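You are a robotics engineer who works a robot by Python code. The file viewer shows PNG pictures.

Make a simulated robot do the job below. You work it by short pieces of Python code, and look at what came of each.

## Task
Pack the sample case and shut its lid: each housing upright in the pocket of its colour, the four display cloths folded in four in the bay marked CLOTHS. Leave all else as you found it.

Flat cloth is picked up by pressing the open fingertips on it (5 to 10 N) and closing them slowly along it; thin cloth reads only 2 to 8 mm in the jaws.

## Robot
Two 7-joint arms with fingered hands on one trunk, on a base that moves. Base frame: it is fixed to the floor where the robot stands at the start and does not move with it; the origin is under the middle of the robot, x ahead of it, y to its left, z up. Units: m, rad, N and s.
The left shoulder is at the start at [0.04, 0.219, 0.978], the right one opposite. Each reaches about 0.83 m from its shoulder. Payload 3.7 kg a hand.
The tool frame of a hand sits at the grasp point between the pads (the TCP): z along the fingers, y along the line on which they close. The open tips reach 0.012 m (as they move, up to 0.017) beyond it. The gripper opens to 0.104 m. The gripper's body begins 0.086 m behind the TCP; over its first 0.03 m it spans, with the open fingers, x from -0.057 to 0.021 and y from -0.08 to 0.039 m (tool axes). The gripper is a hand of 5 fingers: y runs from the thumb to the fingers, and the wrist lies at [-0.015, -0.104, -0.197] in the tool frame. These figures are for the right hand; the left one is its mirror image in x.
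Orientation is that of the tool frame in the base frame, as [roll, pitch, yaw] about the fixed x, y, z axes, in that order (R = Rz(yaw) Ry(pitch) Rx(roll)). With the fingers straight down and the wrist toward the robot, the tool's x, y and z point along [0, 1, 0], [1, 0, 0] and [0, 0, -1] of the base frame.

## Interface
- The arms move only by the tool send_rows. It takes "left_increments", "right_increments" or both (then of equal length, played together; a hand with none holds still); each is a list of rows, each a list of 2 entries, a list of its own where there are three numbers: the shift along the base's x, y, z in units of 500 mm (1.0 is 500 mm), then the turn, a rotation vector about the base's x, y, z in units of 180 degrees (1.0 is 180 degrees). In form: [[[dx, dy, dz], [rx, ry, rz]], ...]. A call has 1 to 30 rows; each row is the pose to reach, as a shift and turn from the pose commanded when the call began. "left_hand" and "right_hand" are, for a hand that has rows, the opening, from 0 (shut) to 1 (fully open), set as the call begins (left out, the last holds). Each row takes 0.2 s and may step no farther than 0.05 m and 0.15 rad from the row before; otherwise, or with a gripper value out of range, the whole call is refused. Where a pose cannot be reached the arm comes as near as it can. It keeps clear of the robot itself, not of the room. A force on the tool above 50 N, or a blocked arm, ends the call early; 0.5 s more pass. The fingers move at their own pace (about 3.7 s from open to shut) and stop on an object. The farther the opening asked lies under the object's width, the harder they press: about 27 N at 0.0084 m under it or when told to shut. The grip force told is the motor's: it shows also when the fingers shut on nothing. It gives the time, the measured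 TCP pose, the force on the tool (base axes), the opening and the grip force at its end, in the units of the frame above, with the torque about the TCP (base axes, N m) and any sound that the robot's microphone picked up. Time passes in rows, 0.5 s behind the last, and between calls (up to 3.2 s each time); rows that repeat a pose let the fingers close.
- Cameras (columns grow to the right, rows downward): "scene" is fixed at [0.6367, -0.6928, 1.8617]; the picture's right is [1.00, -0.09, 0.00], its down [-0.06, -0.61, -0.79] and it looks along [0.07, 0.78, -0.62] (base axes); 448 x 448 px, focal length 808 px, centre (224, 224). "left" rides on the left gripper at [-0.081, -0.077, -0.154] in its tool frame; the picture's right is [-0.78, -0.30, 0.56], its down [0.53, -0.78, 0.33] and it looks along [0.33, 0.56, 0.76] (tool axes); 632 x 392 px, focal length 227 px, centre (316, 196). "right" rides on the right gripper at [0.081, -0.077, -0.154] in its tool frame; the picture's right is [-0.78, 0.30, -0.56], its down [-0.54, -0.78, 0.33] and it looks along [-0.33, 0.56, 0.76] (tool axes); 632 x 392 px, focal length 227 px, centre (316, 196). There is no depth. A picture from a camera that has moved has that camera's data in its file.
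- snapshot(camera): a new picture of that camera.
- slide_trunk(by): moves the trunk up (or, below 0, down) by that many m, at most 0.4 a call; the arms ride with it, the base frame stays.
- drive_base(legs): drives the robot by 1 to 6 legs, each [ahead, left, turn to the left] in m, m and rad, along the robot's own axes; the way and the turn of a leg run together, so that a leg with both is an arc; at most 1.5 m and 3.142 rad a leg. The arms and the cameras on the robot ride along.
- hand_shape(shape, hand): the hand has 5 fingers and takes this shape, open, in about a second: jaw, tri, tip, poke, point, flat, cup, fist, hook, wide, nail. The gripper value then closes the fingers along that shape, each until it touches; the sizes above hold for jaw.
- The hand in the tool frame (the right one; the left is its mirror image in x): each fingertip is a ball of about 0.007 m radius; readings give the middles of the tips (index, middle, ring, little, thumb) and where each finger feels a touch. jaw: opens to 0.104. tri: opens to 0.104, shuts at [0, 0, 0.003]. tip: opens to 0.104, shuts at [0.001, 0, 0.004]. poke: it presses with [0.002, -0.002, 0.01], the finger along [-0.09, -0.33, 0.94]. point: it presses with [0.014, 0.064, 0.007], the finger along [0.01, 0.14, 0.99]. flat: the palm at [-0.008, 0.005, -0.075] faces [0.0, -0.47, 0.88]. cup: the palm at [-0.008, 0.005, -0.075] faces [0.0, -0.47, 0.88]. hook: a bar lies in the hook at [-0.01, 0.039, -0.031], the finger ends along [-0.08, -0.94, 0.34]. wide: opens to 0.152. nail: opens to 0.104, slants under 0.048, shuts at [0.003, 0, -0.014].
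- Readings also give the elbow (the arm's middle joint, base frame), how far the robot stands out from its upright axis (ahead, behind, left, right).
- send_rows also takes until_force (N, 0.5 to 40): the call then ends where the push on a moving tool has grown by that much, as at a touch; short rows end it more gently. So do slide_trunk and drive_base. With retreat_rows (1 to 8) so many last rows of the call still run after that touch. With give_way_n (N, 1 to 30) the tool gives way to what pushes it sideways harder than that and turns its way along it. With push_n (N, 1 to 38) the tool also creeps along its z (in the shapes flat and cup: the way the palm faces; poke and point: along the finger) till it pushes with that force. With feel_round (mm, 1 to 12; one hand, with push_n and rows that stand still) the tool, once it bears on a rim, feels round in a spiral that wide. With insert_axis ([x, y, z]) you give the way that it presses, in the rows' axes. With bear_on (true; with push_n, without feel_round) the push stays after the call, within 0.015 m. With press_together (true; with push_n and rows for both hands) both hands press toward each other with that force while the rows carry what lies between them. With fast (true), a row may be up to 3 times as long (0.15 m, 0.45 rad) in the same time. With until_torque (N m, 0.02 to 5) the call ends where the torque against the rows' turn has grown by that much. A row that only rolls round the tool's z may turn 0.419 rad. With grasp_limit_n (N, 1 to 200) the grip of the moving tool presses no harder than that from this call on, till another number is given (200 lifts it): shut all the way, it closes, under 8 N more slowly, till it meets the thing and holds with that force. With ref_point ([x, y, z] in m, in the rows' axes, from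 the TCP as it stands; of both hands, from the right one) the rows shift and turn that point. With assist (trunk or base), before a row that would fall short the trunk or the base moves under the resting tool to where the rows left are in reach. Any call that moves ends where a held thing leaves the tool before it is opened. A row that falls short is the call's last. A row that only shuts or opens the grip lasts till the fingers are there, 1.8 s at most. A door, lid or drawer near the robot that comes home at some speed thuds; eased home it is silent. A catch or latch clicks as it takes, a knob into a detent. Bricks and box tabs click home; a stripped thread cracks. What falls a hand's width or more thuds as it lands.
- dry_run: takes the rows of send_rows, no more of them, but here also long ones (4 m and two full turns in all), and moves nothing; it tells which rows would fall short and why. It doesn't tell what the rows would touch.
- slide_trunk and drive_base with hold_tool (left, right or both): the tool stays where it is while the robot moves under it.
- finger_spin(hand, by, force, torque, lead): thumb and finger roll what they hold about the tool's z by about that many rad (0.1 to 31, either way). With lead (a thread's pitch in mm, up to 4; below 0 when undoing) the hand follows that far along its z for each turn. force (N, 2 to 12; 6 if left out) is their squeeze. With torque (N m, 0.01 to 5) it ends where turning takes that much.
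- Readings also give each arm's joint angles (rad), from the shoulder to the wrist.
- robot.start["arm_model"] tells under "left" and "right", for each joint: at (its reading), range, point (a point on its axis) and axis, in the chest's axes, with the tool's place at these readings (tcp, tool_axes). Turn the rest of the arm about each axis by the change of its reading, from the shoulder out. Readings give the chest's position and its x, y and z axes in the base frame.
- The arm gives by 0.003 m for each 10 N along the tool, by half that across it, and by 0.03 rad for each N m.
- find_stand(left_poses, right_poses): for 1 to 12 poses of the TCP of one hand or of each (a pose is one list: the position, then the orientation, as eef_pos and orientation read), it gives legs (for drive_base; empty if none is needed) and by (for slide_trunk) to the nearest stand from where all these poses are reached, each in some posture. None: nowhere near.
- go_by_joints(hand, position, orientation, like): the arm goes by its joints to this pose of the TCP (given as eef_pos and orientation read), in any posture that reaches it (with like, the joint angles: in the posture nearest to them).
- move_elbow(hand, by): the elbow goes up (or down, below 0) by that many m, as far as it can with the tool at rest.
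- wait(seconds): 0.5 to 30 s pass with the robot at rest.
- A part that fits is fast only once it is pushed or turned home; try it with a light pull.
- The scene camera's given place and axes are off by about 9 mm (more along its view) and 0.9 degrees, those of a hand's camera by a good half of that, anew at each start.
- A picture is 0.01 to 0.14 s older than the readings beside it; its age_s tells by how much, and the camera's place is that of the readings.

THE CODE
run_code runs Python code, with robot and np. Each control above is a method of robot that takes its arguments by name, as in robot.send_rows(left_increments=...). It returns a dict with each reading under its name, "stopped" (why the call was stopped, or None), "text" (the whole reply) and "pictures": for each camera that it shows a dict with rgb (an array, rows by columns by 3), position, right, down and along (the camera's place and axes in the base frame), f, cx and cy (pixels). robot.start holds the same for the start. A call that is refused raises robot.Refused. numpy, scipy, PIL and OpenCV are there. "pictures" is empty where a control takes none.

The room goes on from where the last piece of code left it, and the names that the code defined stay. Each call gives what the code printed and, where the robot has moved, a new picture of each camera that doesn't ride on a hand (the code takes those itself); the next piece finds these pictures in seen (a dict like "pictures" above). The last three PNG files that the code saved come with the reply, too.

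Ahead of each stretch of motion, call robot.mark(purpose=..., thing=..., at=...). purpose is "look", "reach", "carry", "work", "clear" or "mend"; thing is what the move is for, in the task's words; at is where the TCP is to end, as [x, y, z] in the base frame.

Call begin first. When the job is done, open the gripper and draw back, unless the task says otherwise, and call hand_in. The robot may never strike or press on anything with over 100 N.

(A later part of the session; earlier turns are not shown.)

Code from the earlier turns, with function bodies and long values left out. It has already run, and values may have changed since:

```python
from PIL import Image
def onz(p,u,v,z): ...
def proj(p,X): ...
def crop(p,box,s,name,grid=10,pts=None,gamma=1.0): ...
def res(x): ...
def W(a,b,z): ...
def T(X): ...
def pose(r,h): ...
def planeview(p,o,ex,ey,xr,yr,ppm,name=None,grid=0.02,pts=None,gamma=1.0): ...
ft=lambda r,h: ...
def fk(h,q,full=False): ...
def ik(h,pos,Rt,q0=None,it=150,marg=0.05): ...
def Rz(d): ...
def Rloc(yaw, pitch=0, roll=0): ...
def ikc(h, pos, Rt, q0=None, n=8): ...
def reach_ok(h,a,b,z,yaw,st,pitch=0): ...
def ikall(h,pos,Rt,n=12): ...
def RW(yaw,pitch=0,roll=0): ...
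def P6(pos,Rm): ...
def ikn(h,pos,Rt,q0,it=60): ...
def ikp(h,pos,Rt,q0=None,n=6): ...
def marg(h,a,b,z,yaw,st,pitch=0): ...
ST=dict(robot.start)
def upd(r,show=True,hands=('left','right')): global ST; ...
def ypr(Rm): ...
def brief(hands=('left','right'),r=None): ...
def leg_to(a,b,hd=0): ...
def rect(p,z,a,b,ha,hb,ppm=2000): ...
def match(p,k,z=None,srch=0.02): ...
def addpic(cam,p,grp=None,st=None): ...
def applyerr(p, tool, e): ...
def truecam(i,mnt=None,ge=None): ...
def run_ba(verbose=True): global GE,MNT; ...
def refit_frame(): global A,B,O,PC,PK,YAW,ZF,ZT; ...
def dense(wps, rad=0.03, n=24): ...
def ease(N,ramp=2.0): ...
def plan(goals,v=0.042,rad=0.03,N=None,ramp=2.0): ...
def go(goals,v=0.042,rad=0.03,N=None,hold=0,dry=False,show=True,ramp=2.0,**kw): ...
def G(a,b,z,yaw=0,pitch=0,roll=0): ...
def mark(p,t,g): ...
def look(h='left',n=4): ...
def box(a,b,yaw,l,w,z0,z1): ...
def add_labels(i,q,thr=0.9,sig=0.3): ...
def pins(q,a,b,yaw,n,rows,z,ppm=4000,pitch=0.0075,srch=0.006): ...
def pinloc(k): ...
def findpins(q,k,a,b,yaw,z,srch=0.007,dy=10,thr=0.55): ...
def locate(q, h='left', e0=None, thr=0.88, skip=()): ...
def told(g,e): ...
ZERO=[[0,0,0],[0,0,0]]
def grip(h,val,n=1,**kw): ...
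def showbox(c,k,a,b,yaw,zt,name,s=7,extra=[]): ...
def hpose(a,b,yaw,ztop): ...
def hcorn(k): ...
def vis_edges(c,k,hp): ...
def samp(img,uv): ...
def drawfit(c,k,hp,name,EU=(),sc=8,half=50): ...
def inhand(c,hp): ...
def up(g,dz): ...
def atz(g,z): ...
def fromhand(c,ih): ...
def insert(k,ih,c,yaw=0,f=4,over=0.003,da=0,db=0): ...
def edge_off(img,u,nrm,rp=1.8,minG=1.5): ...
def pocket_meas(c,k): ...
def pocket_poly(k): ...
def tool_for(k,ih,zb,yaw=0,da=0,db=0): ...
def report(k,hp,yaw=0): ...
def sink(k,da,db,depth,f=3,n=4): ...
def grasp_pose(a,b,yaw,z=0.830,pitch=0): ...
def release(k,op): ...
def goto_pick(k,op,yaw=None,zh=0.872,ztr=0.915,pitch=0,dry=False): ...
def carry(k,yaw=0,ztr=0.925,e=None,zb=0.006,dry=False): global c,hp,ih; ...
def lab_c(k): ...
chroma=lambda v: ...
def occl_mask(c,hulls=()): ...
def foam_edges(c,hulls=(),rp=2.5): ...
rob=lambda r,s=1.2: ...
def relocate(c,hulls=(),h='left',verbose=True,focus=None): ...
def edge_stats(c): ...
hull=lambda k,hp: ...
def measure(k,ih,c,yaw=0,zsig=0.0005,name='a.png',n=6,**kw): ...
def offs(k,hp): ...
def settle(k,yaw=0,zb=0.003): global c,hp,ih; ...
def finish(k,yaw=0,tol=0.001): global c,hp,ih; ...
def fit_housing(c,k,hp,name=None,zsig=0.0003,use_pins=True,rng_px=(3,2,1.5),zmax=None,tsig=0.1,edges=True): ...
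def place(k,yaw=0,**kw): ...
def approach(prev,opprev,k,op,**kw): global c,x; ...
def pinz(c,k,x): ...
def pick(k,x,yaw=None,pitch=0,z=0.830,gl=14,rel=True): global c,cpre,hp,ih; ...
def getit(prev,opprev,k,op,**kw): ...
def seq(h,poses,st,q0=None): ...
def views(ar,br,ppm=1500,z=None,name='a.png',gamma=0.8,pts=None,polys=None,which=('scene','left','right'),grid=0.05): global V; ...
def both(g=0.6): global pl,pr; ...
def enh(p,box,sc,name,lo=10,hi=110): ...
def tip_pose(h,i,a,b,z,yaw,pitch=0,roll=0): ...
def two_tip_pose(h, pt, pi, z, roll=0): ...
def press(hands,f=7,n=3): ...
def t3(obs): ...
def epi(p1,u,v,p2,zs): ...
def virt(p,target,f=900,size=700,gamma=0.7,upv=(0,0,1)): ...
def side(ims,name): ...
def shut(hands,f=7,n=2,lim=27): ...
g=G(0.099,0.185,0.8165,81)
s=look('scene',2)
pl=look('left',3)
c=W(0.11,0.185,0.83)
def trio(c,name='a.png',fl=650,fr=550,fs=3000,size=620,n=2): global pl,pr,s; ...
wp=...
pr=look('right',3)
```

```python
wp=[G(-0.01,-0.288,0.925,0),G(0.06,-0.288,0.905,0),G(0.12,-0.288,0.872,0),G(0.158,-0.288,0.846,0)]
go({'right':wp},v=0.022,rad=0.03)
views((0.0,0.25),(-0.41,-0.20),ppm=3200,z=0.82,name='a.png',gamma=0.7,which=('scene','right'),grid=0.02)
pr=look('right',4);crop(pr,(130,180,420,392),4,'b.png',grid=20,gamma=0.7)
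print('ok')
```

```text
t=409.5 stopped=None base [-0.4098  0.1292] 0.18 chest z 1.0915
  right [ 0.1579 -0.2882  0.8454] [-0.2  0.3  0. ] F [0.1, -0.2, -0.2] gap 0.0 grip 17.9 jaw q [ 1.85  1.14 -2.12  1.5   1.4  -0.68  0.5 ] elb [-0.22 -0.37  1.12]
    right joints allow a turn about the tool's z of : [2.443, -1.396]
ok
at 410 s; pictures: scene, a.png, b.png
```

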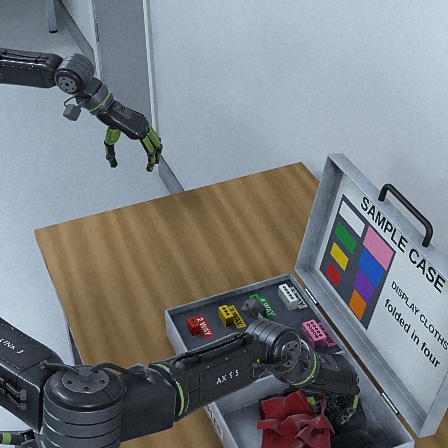

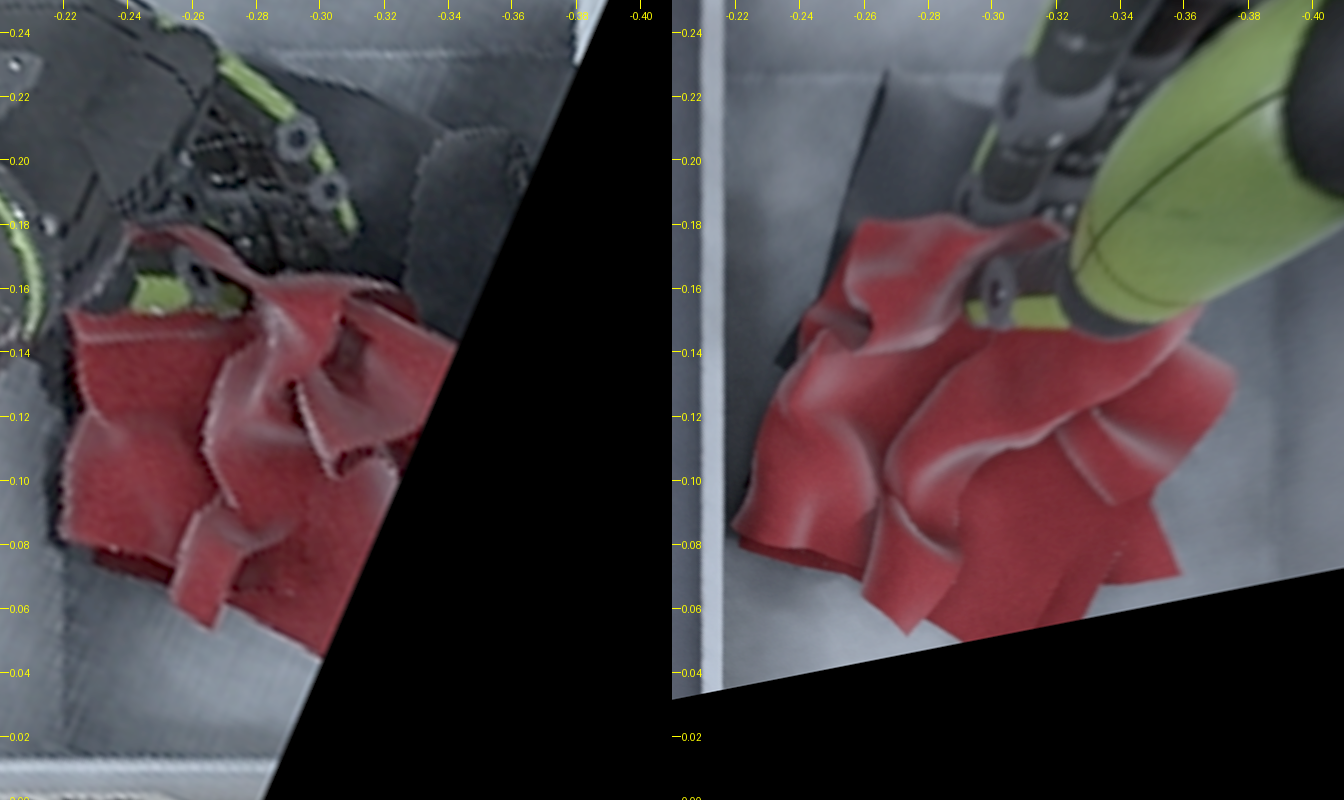

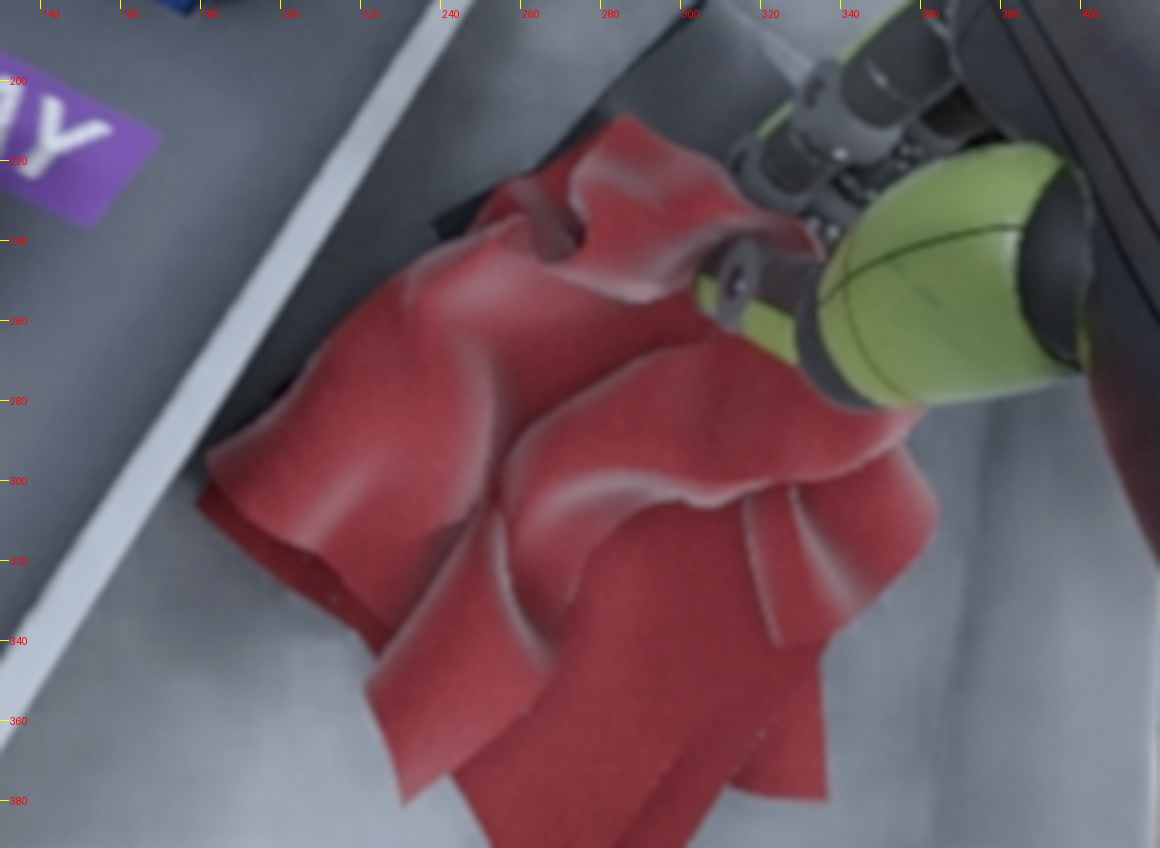

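```python
mark('clear','red cloth',G(0.08,-0.29,0.96,0))
go({'right':[G(0.166,-0.29,0.841,0)]},N=2,hold=3,right_hand=0.3)
go({'right':[G(0.188,-0.292,0.848,0),G(0.192,-0.295,0.89,0),G(0.11,-0.32,0.95,0)]},v=0.025,rad=0.02)
views((0.0,0.25),(-0.41,-0.20),ppm=3200,z=0.822,name='a.png',gamma=0.7,which=('scene','right'),grid=0.02)
pr=look('right',5)
crop(pr,(140,130,380,340),5,'b.png',grid=20,gamma=0.7)
print('ok')
```

```text
t=410.7 stopped=None base [-0.4098  0.1291] 0.18 chest z 1.0915
  right [ 0.1659 -0.2903  0.8415] [-0.3  0.3  0. ] F [0.1, -0.2, 0.2] gap 0.0299 grip 0.1 jaw q [ 1.83  1.12 -2.12  1.46  1.43 -0.67  0.47] elb [-0.22 -0.37  1.12]
    left_mean force : [-0.31, -0.03, -0.55]
    right_mean force : [0.06, -0.21, 0.08]
    right joints allow a turn about the tool's z of : [2.269, -1.222]
t=412.8 stopped=None base [-0.4098  0.1292] 0.18 chest z 1.0922
  right [ 0.1097 -0.32    0.9498] [ 0.2 -0.2  0.3] F [0.0, -0.1, -0.1] gap 0.0299 grip 0.1 jaw q [ 2.09  1.33 -2.02  1.62  1.51 -1.    0.31] elb [-0.28 -0.39  1.13]
    right joints allow a turn about the tool's z of : [2.618, -1.745]
ok
at 413 s; pictures: scene, a.png, b.png
```

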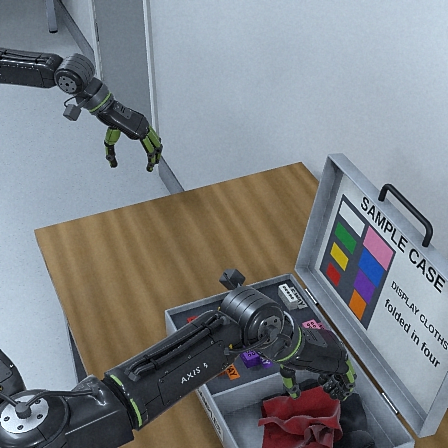

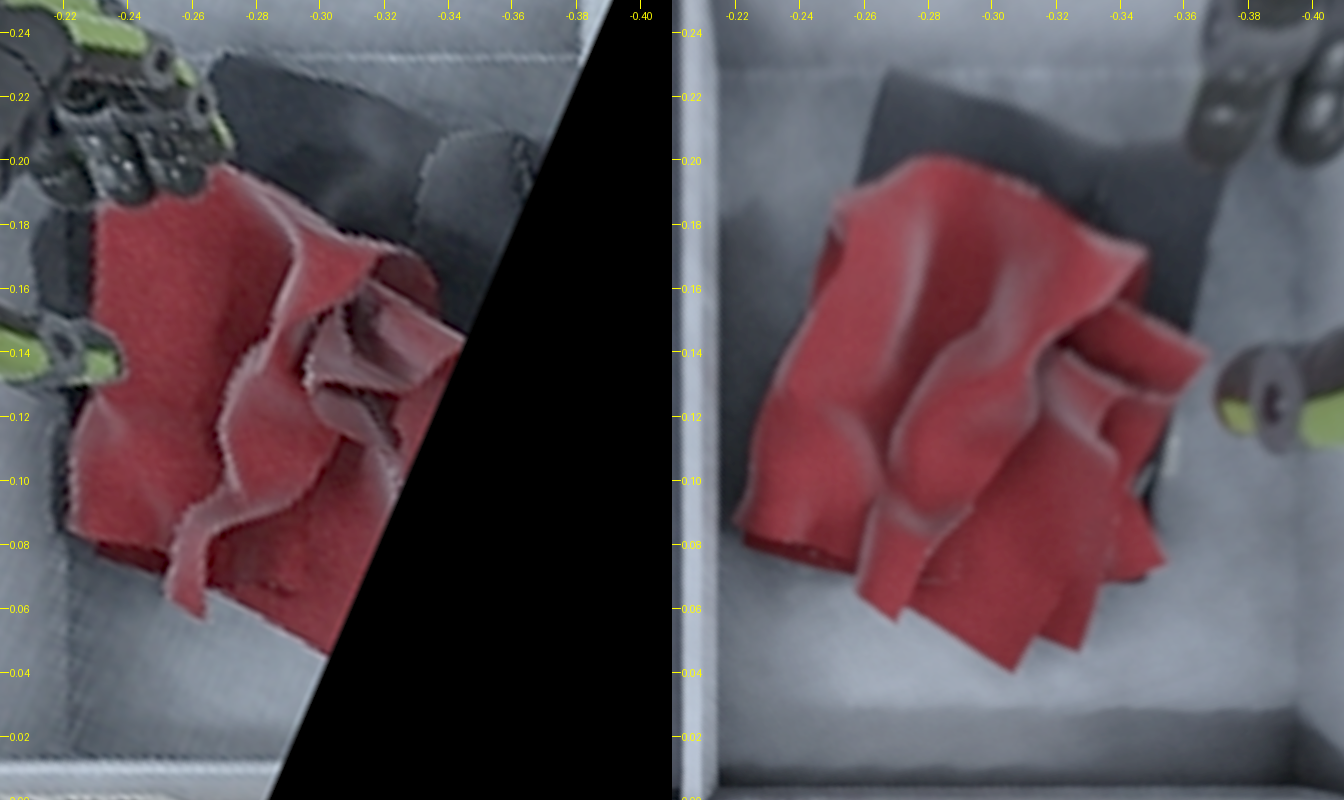

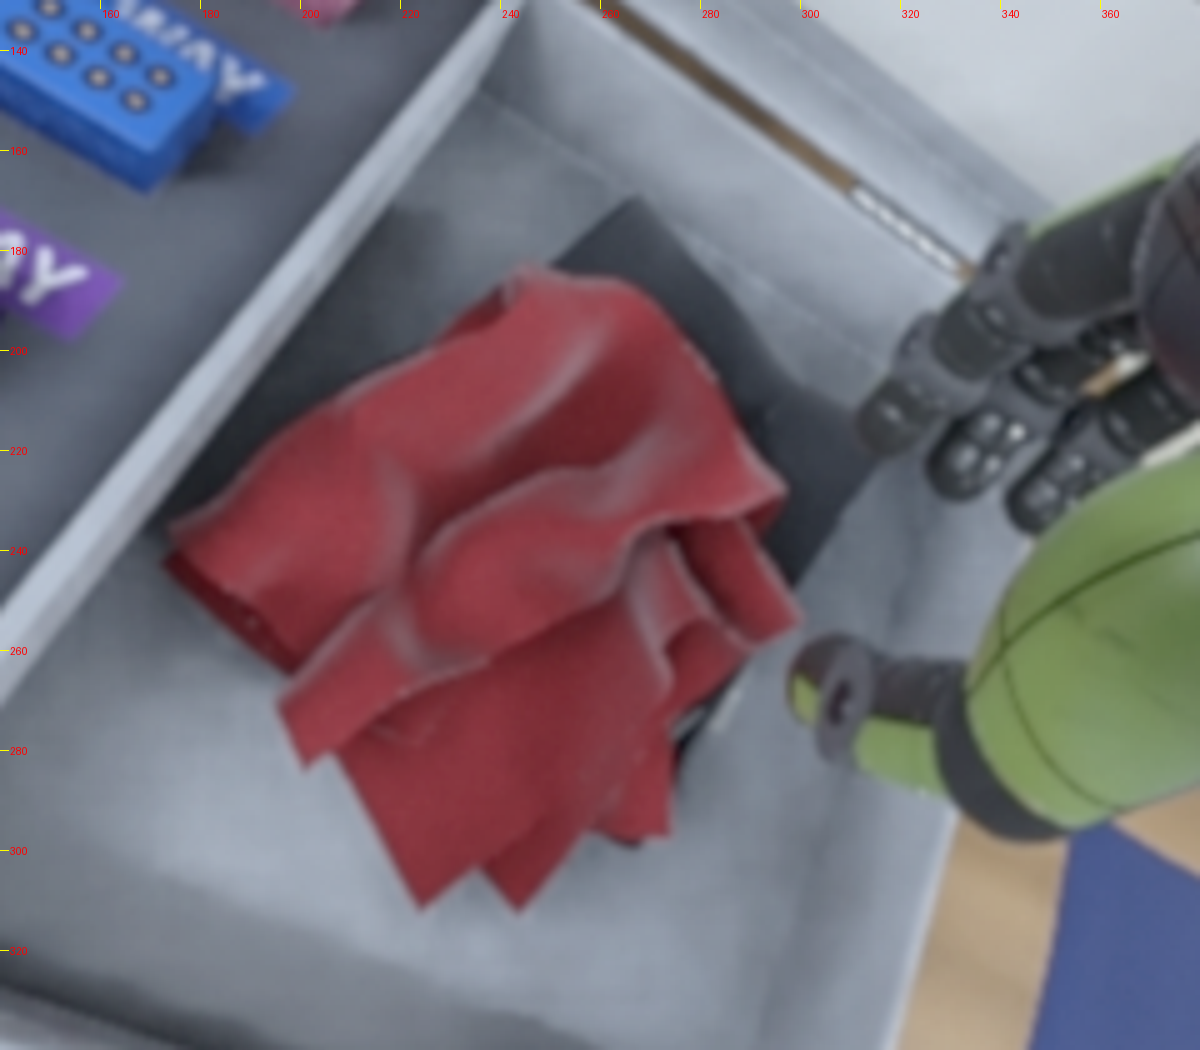

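```python
s=look('scene',8);crop(s,(250,378,370,448),12,'a.png',grid=10,gamma=0.7)
for nm,(u,v) in {'corner':(201,284),'corner2':(195,271),'flap base':(238,262),'wave':(226,240),'wave2':(266,245),'ridge end':(297,228),'fold top':(262,187)}.items():
    print(nm,[(z,np.round(T(onz(pr,u,v,z))[:2],3).tolist(),np.round(proj(s,onz(pr,u,v,z)),1).tolist()) for z in (0.81,0.825,0.84,0.855,0.87)])
```

```text
corner [(0.81, [0.056, -0.271], [260.2, 434.8]), (0.825, [0.055, -0.27], [259.1, 428.3]), (0.84, [0.054, -0.268], [258.1, 421.7]), (0.855, [0.052, -0.266], [257.0, 415.0]), (0.87, [0.051, -0.264], [255.9, 408.2])]
corner2 [(0.81, [0.066, -0.258], [262.1, 426.6]), (0.825, [0.064, -0.257], [260.9, 420.5]), (0.84, [0.062, -0.256], [259.8, 414.4]), (0.855, [0.06, -0.255], [258.7, 408.1]), (0.87, [0.059, -0.254], [257.5, 401.7])]
flap base [(0.81, [0.095, -0.297], [289.2, 439.0]), (0.825, [0.091, -0.294], [286.9, 432.3]), (0.84, [0.088, -0.291], [284.5, 425.5]), (0.855, [0.085, -0.288], [282.2, 418.6]), (0.87, [0.082, -0.285], [279.7, 411.6])]
wave [(0.81, [0.112, -0.27], [291.3, 422.9]), (0.825, [0.108, -0.269], [289.0, 417.0]), (0.84, [0.103, -0.267], [286.6, 411.0]), (0.855, [0.099, -0.265], [284.1, 404.9]), (0.87, [0.095, -0.264], [281.6, 398.7])]
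wave2 [(0.81, [0.131, -0.32], [316.6, 442.8]), (0.825, [0.126, -0.316], [313.0, 435.9]), (0.84, [0.121, -0.311], [309.4, 428.9]), (0.855, [0.115, -0.307], [305.8, 421.8]), (0.87, [0.11, -0.303], [302.1, 414.6])]
ridge end [(0.81, [0.177, -0.352], [353.1, 449.1]), (0.825, [0.17, -0.347], [347.9, 441.9]), (0.84, [0.162, -0.341], [342.6, 434.5]), (0.855, [0.155, -0.335], [337.3, 427.1]), (0.87, [0.147, -0.329], [331.9, 419.6])]
fold top [(0.81, [0.204, -0.276], [343.9, 407.0]), (0.825, [0.196, -0.274], [339.4, 401.9]), (0.84, [0.187, -0.272], [334.7, 396.7]), (0.855, [0.178, -0.27], [330.0, 391.4]), (0.87, [0.169, -0.268], [325.2, 386.0])]
at 413 s; pictures: a.png
```

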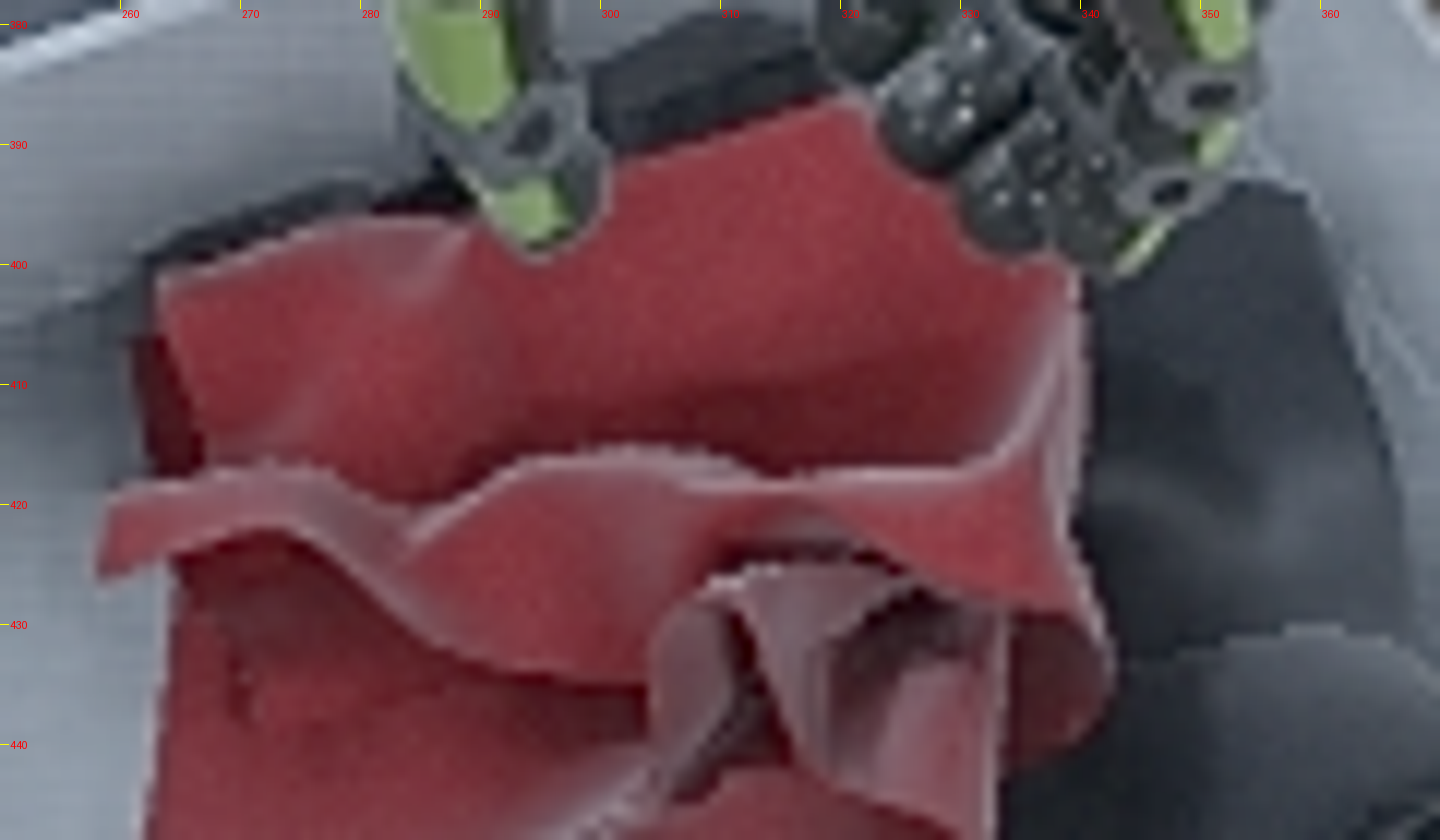

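```python
g=G(0.069,-0.267,0.8345,70)
wp=[G(0.075,-0.272,0.89,62),up(g,0.025),g]
r=go({'right':wp+[G(0.066,-0.312,0.84,70)]},dry=True)
if 'every row' in r['text']:
    mark('mend','red cloth',g)
    go({'right':wp},v=0.035,right_hand=0.25)
    print(np.round([T(x) for x in ft(ST,'right')],4))
    pr=look('right',4);crop(pr,(200,130,440,340),5,'b.png',grid=20,gamma=0.7)
    s=look('scene',5);crop(s,(230,360,370,448),9,'a.png',grid=10,gamma=0.7)
print('ok')
```

```text
13 rows: every row is in reach
right fingertips at the last pose, as now bent (base frame): [[0.781, 0.08, 0.836], [0.798, 0.08, 0.836], [0.815, 0.079, 0.84], [0.83, 0.08, 0.852], [0.785, 0.033, 0.837]]
t=416.3 stopped=None base [-0.4098  0.1291] 0.18 chest z 1.0908
  right [ 0.0695 -0.267   0.8345] [69.9 -0.2 -0.2] F [-0.2, -0.1, 0.3] gap 0.0262 grip 0.1 jaw q [ 1.68  1.22 -1.92  1.34  2.31 -1.11 -1.34] elb [-0.24 -0.38  1.1 ]
    right joints allow a turn about the tool's z of : [3.84, -1.92]
[[ 0.0701 -0.2465  0.8304]
 [ 0.0871 -0.2505  0.8314]
 [ 0.1024 -0.258   0.8342]
 [ 0.1174 -0.2612  0.8458]
 [ 0.062  -0.2868  0.8323]]
ok
at 416 s; pictures: scene, b.png, a.png
```

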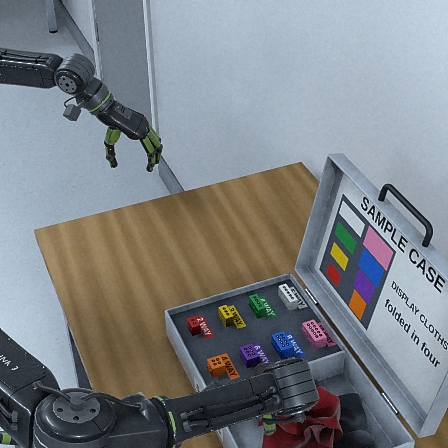

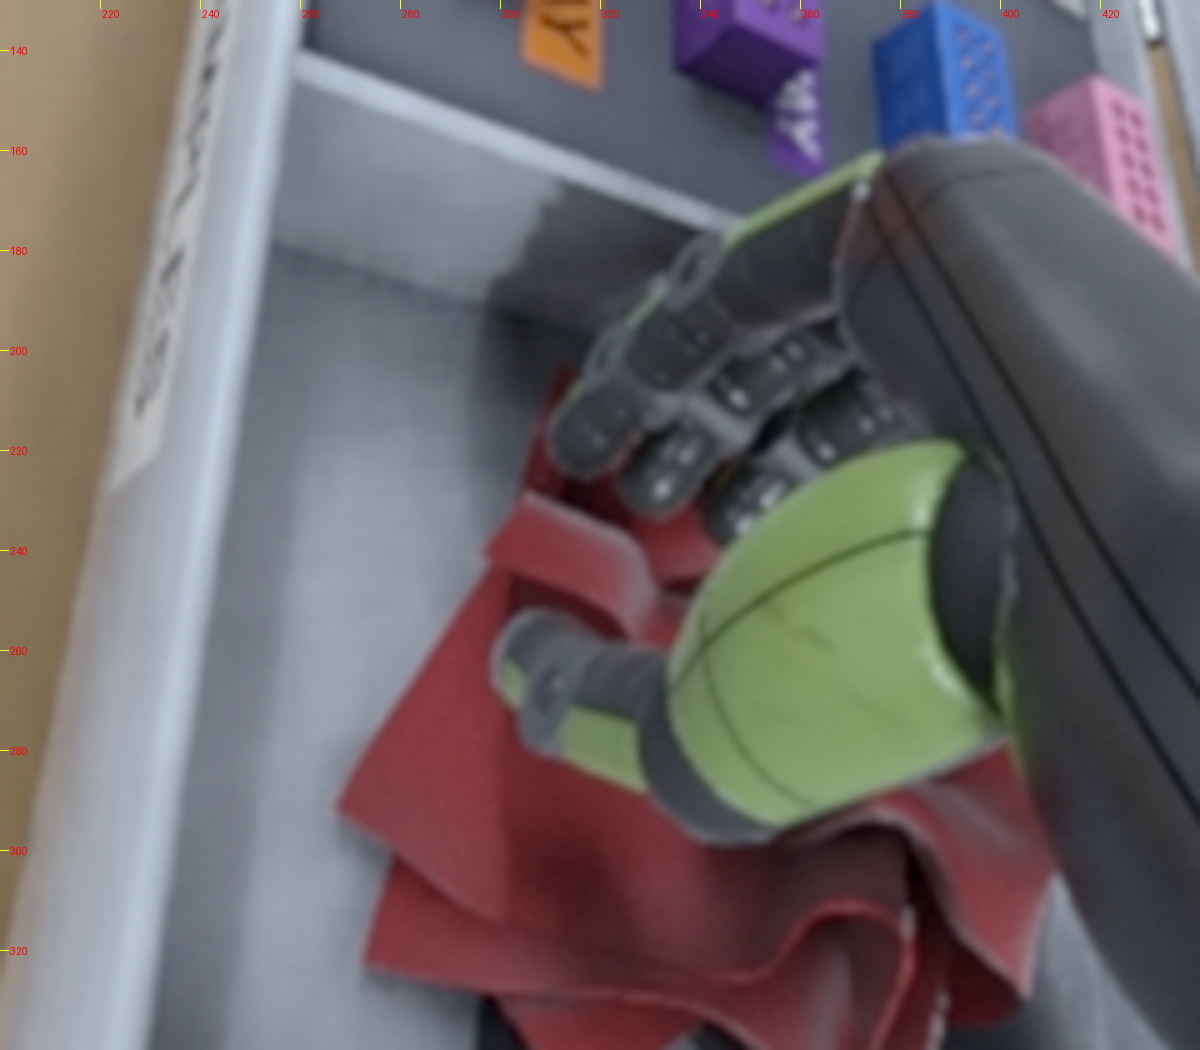

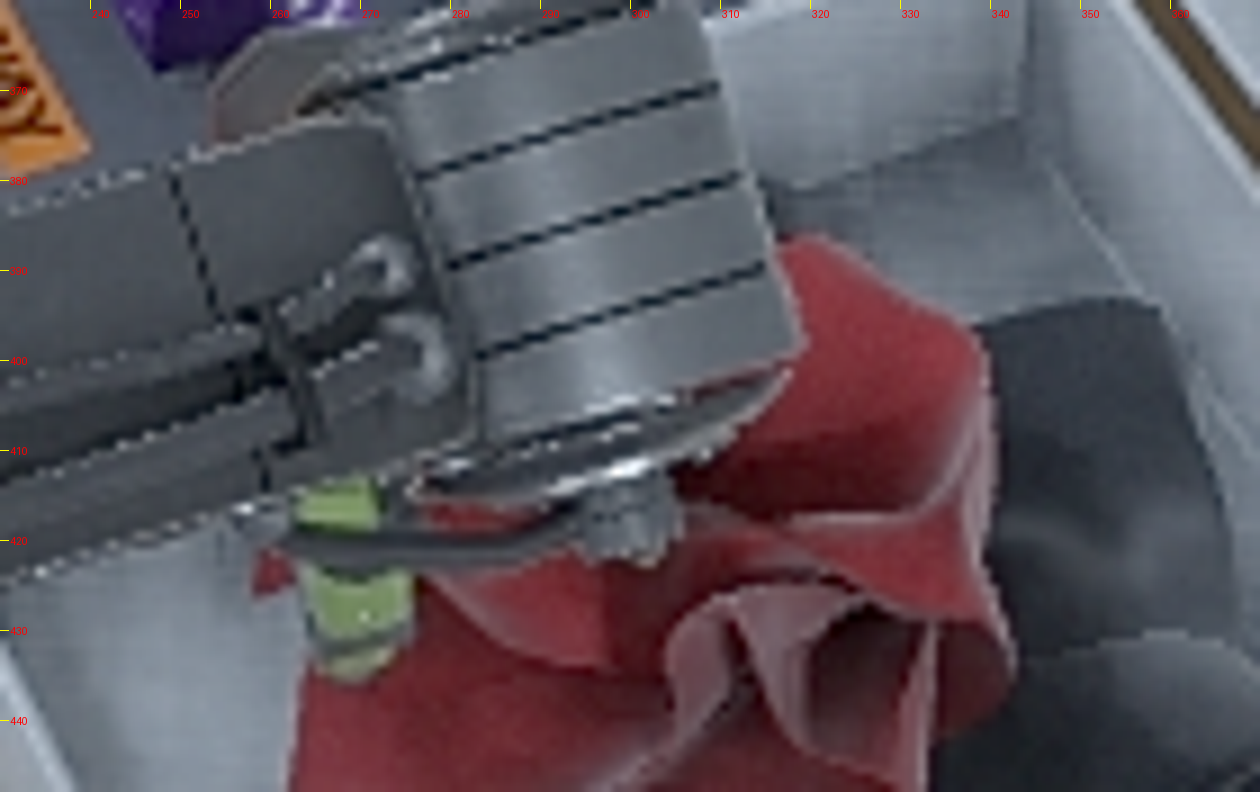

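```python
go({'right':[G(0.069,-0.267,0.831,70)]},N=1,hold=4,right_hand=0,grasp_limit_n=12)
for i in range(3):
    if ST['right_gripper_force']>8: break
    upd(robot.send_rows(right_increments=[ZERO]*2),hands=['right'])
go({'right':[G(0.066,-0.285,0.842,68),G(0.064,-0.312,0.836,66)]},v=0.012)
pr=look('right',4);crop(pr,(200,130,440,340),5,'b.png',grid=20,gamma=0.7)
s=look('scene',5);crop(s,(230,360,370,448),9,'a.png',grid=10,gamma=0.7)
print('ok')
```

```text
t=417.8 stopped=None base [-0.4098  0.1291] 0.18 chest z 1.0908
  right [ 0.0691 -0.2677  0.8312] [69.9  0.3 -0.2] F [-0.3, 0.1, 0.0] gap 0.0 grip 11.8 jaw q [ 1.67  1.22 -1.92  1.33  2.32 -1.1  -1.35] elb [-0.24 -0.38  1.1 ]
    left_mean force : [-0.26, -0.15, -0.6]
    right_mean force : [-0.21, -0.02, -0.02]
    right joints allow a turn about the tool's z of : [3.84, -1.92]
t=419.5 stopped=None base [-0.4098  0.1292] 0.18 chest z 1.0901
  right [ 0.0637 -0.3117  0.8358] [66.1  0.   0.1] F [-0.2, 0.0, -0.2] gap 0.0 grip 11.8 jaw q [ 1.71  1.25 -1.96  1.24  2.35 -1.15 -1.4 ] elb [-0.25 -0.39  1.1 ]
    right joints allow a turn about the tool's z of : [4.014, -1.745]
ok
at 420 s; pictures: scene, b.png, a.png
```

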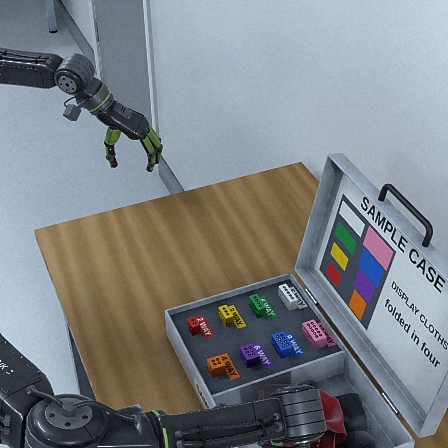

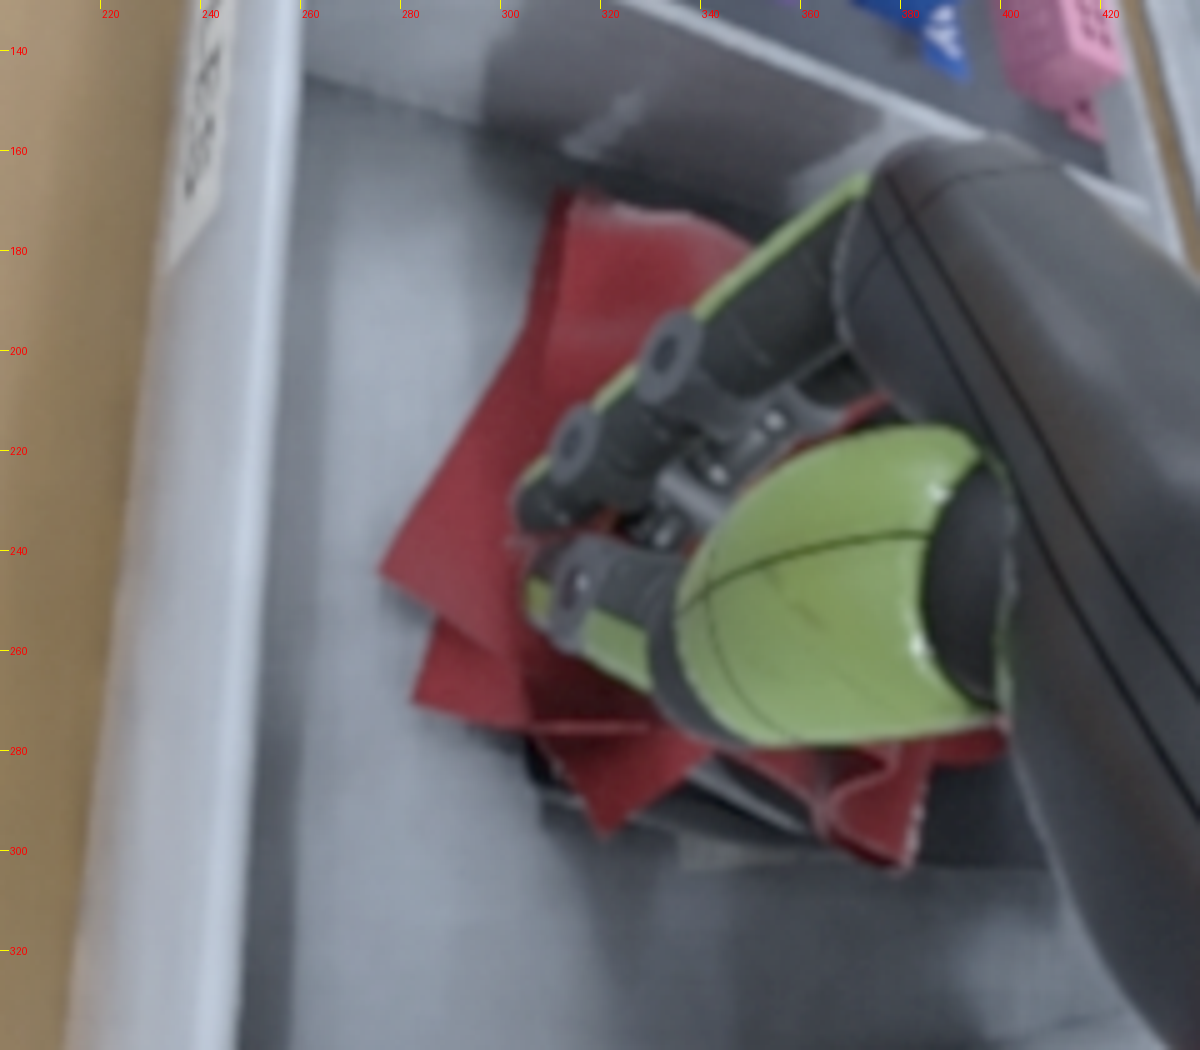

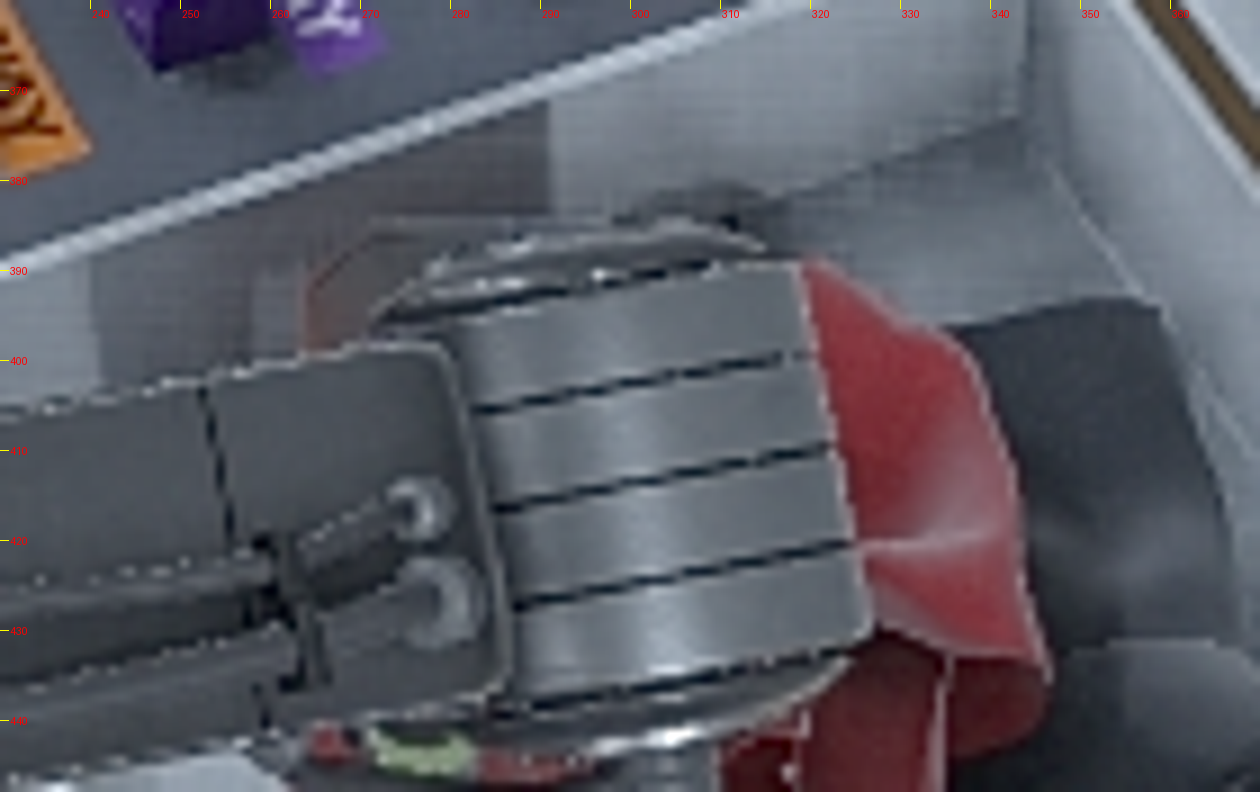

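```python
mark('clear','red cloth',G(0.06,-0.33,0.96,15))
go({'right':[G(0.062,-0.319,0.829,66)]},N=2,hold=2,right_hand=0.22)
go({'right':[G(0.06,-0.335,0.84,66),G(0.065,-0.335,0.89,55),G(0.09,-0.33,0.96,8)]},v=0.035,rad=0.02,right_hand=0.5)
views((0.0,0.25),(-0.41,-0.20),ppm=3200,z=0.825,name='a.png',gamma=0.7,which=('scene','right'),grid=0.02)
pr=look('right',5)
crop(pr,(140,110,380,320),5,'b.png',grid=20,gamma=0.7)
```

```text
t=420.7 stopped=None base [-0.4098  0.1291] 0.18 chest z 1.0901
  right [ 0.0618 -0.3189  0.8291] [66.1  0.   0.1] F [0.1, -0.1, -0.1] gap 0.0246 grip 0.0 jaw q [ 1.69  1.25 -1.96  1.22  2.37 -1.16 -1.43] elb [-0.25 -0.39  1.1 ]
    left_mean force : [-0.39, 0.14, -0.47]
    right_mean force : [0.04, -0.11, -0.12]
    right joints allow a turn about the tool's z of : [4.014, -1.745]
t=423.4 stopped=None base [-0.4098  0.1291] 0.18 chest z 1.0912
  right [ 0.0904 -0.3303  0.9602] [ 7.8 -0.3  0.3] F [-0.2, -0.5, -0.1] gap 0.0506 grip 0.1 jaw q [ 2.05  1.4  -1.92  1.6   1.61 -1.06  0.08] elb [-0.3  -0.4   1.12]
    right joints allow a turn about the tool's z of : [2.793, -1.571]
at 423 s; pictures: scene, a.png, b.png
```

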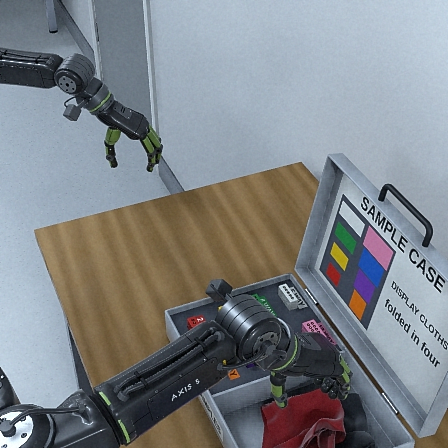

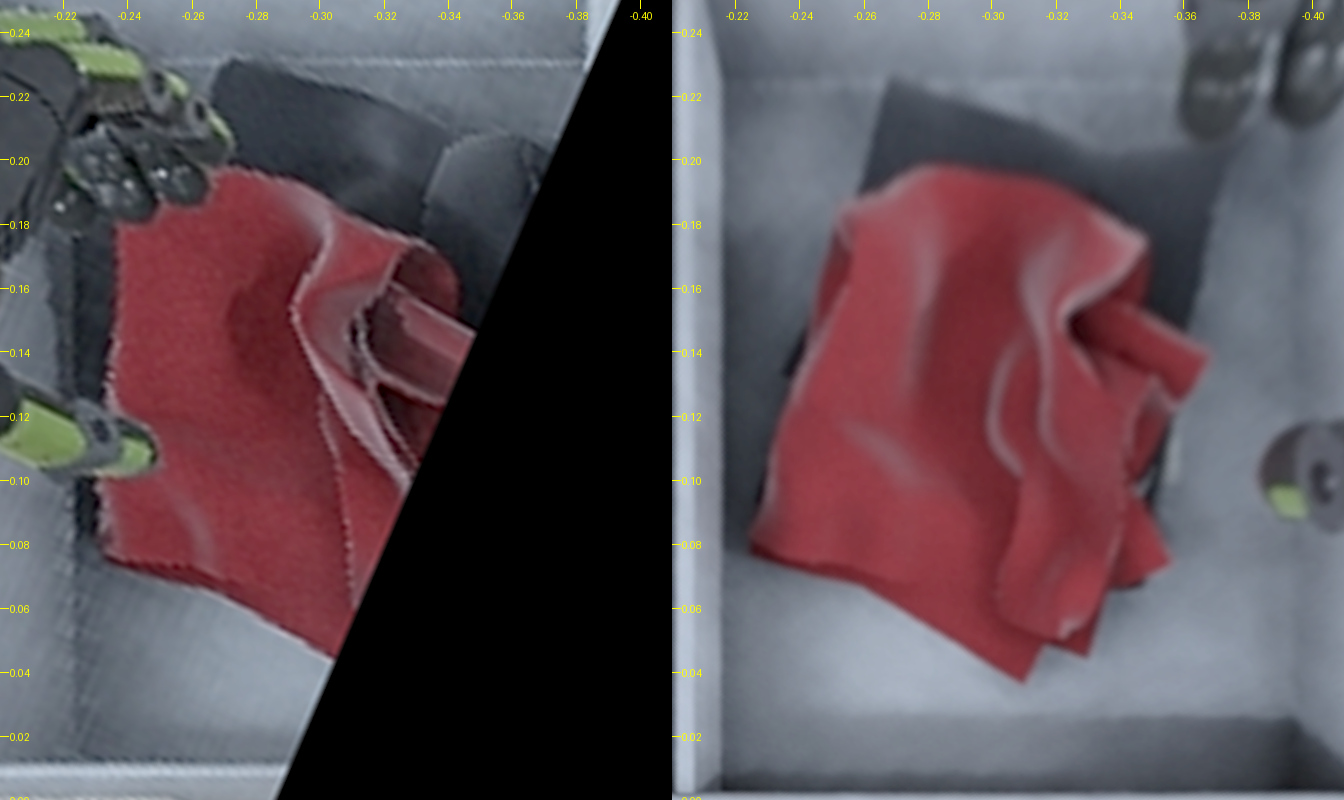

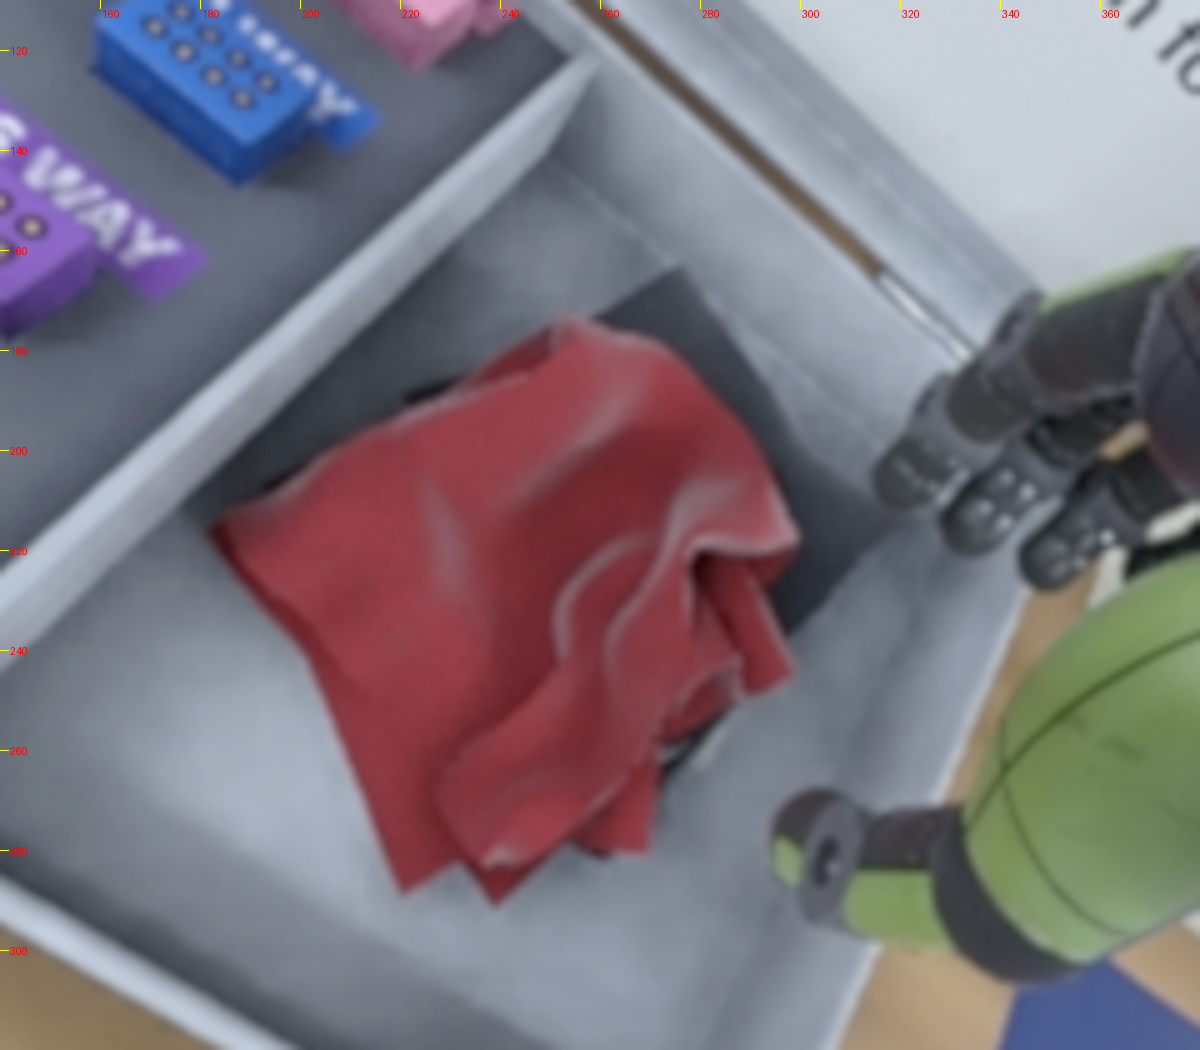

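```python
mark('reach','blue cloth',G(-0.012,-0.72,0.815,5))
gl=G(0.04,0.129+0.11,0.95,-7);gr=G(0.04,0.129-0.11,0.95,7)
go({'left':[gl],'right':[gr]},v=0.045,left_hand=0.5,right_hand=0.5)
upd(robot.drive_base(legs=[leg_to(-0.48,-0.615)]))
both(0.8)
views((-0.18,0.48),(-0.95,-0.38),ppm=1300,name='c.png',gamma=0.8,which=('left','right'))
print('ok')
```

```text
t=426.5 stopped=None base [-0.4098  0.1291] 0.18 chest z 1.0902
  left [0.0402 0.2403 0.9494] [-6.7  0.1 -0.1] F [-0.5, 0.1, -0.6] gap 0.0519 grip 0.1 jaw q [ 1.67  0.76 -1.48  2.16  1.1  -1.48  1.3 ] elb [-0.13  0.55  1.12]
  right [0.0395 0.0194 0.9495] [ 7.2  0.1 -0.4] F [-0.4, -0.2, 0.1] gap 0.0506 grip 0.1 jaw q [ 2.05  0.72 -1.91  2.17  1.21 -1.21  1.42] elb [-0.14 -0.29  1.2 ]
    left joints allow a turn about the tool's z of : [3.84, -2.443]
    right joints allow a turn about the tool's z of : [2.443, -3.84]
t=430.5 stopped=None base [-0.4842 -0.6095] -0.57 chest z 1.0904
  left [-0.033  -0.5062  0.9493] [-7.4  0.1  0.3] F [-0.7, -0.2, -0.4] gap 0.0519 grip 0.0 jaw q [ 1.67  0.76 -1.48  2.17  1.1  -1.48  1.3 ] elb [-0.2  -0.19  1.12]
  right [-0.0371 -0.7269  0.9496] [ 6.4  0.1 -0.1] F [-0.4, -0.3, 0.0] gap 0.0506 grip 0.0 jaw q [ 2.05  0.72 -1.91  2.17  1.21 -1.21  1.42] elb [-0.22 -1.03  1.2 ]
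ok
at 430 s; pictures: scene, a.png, b.png, c.png
```

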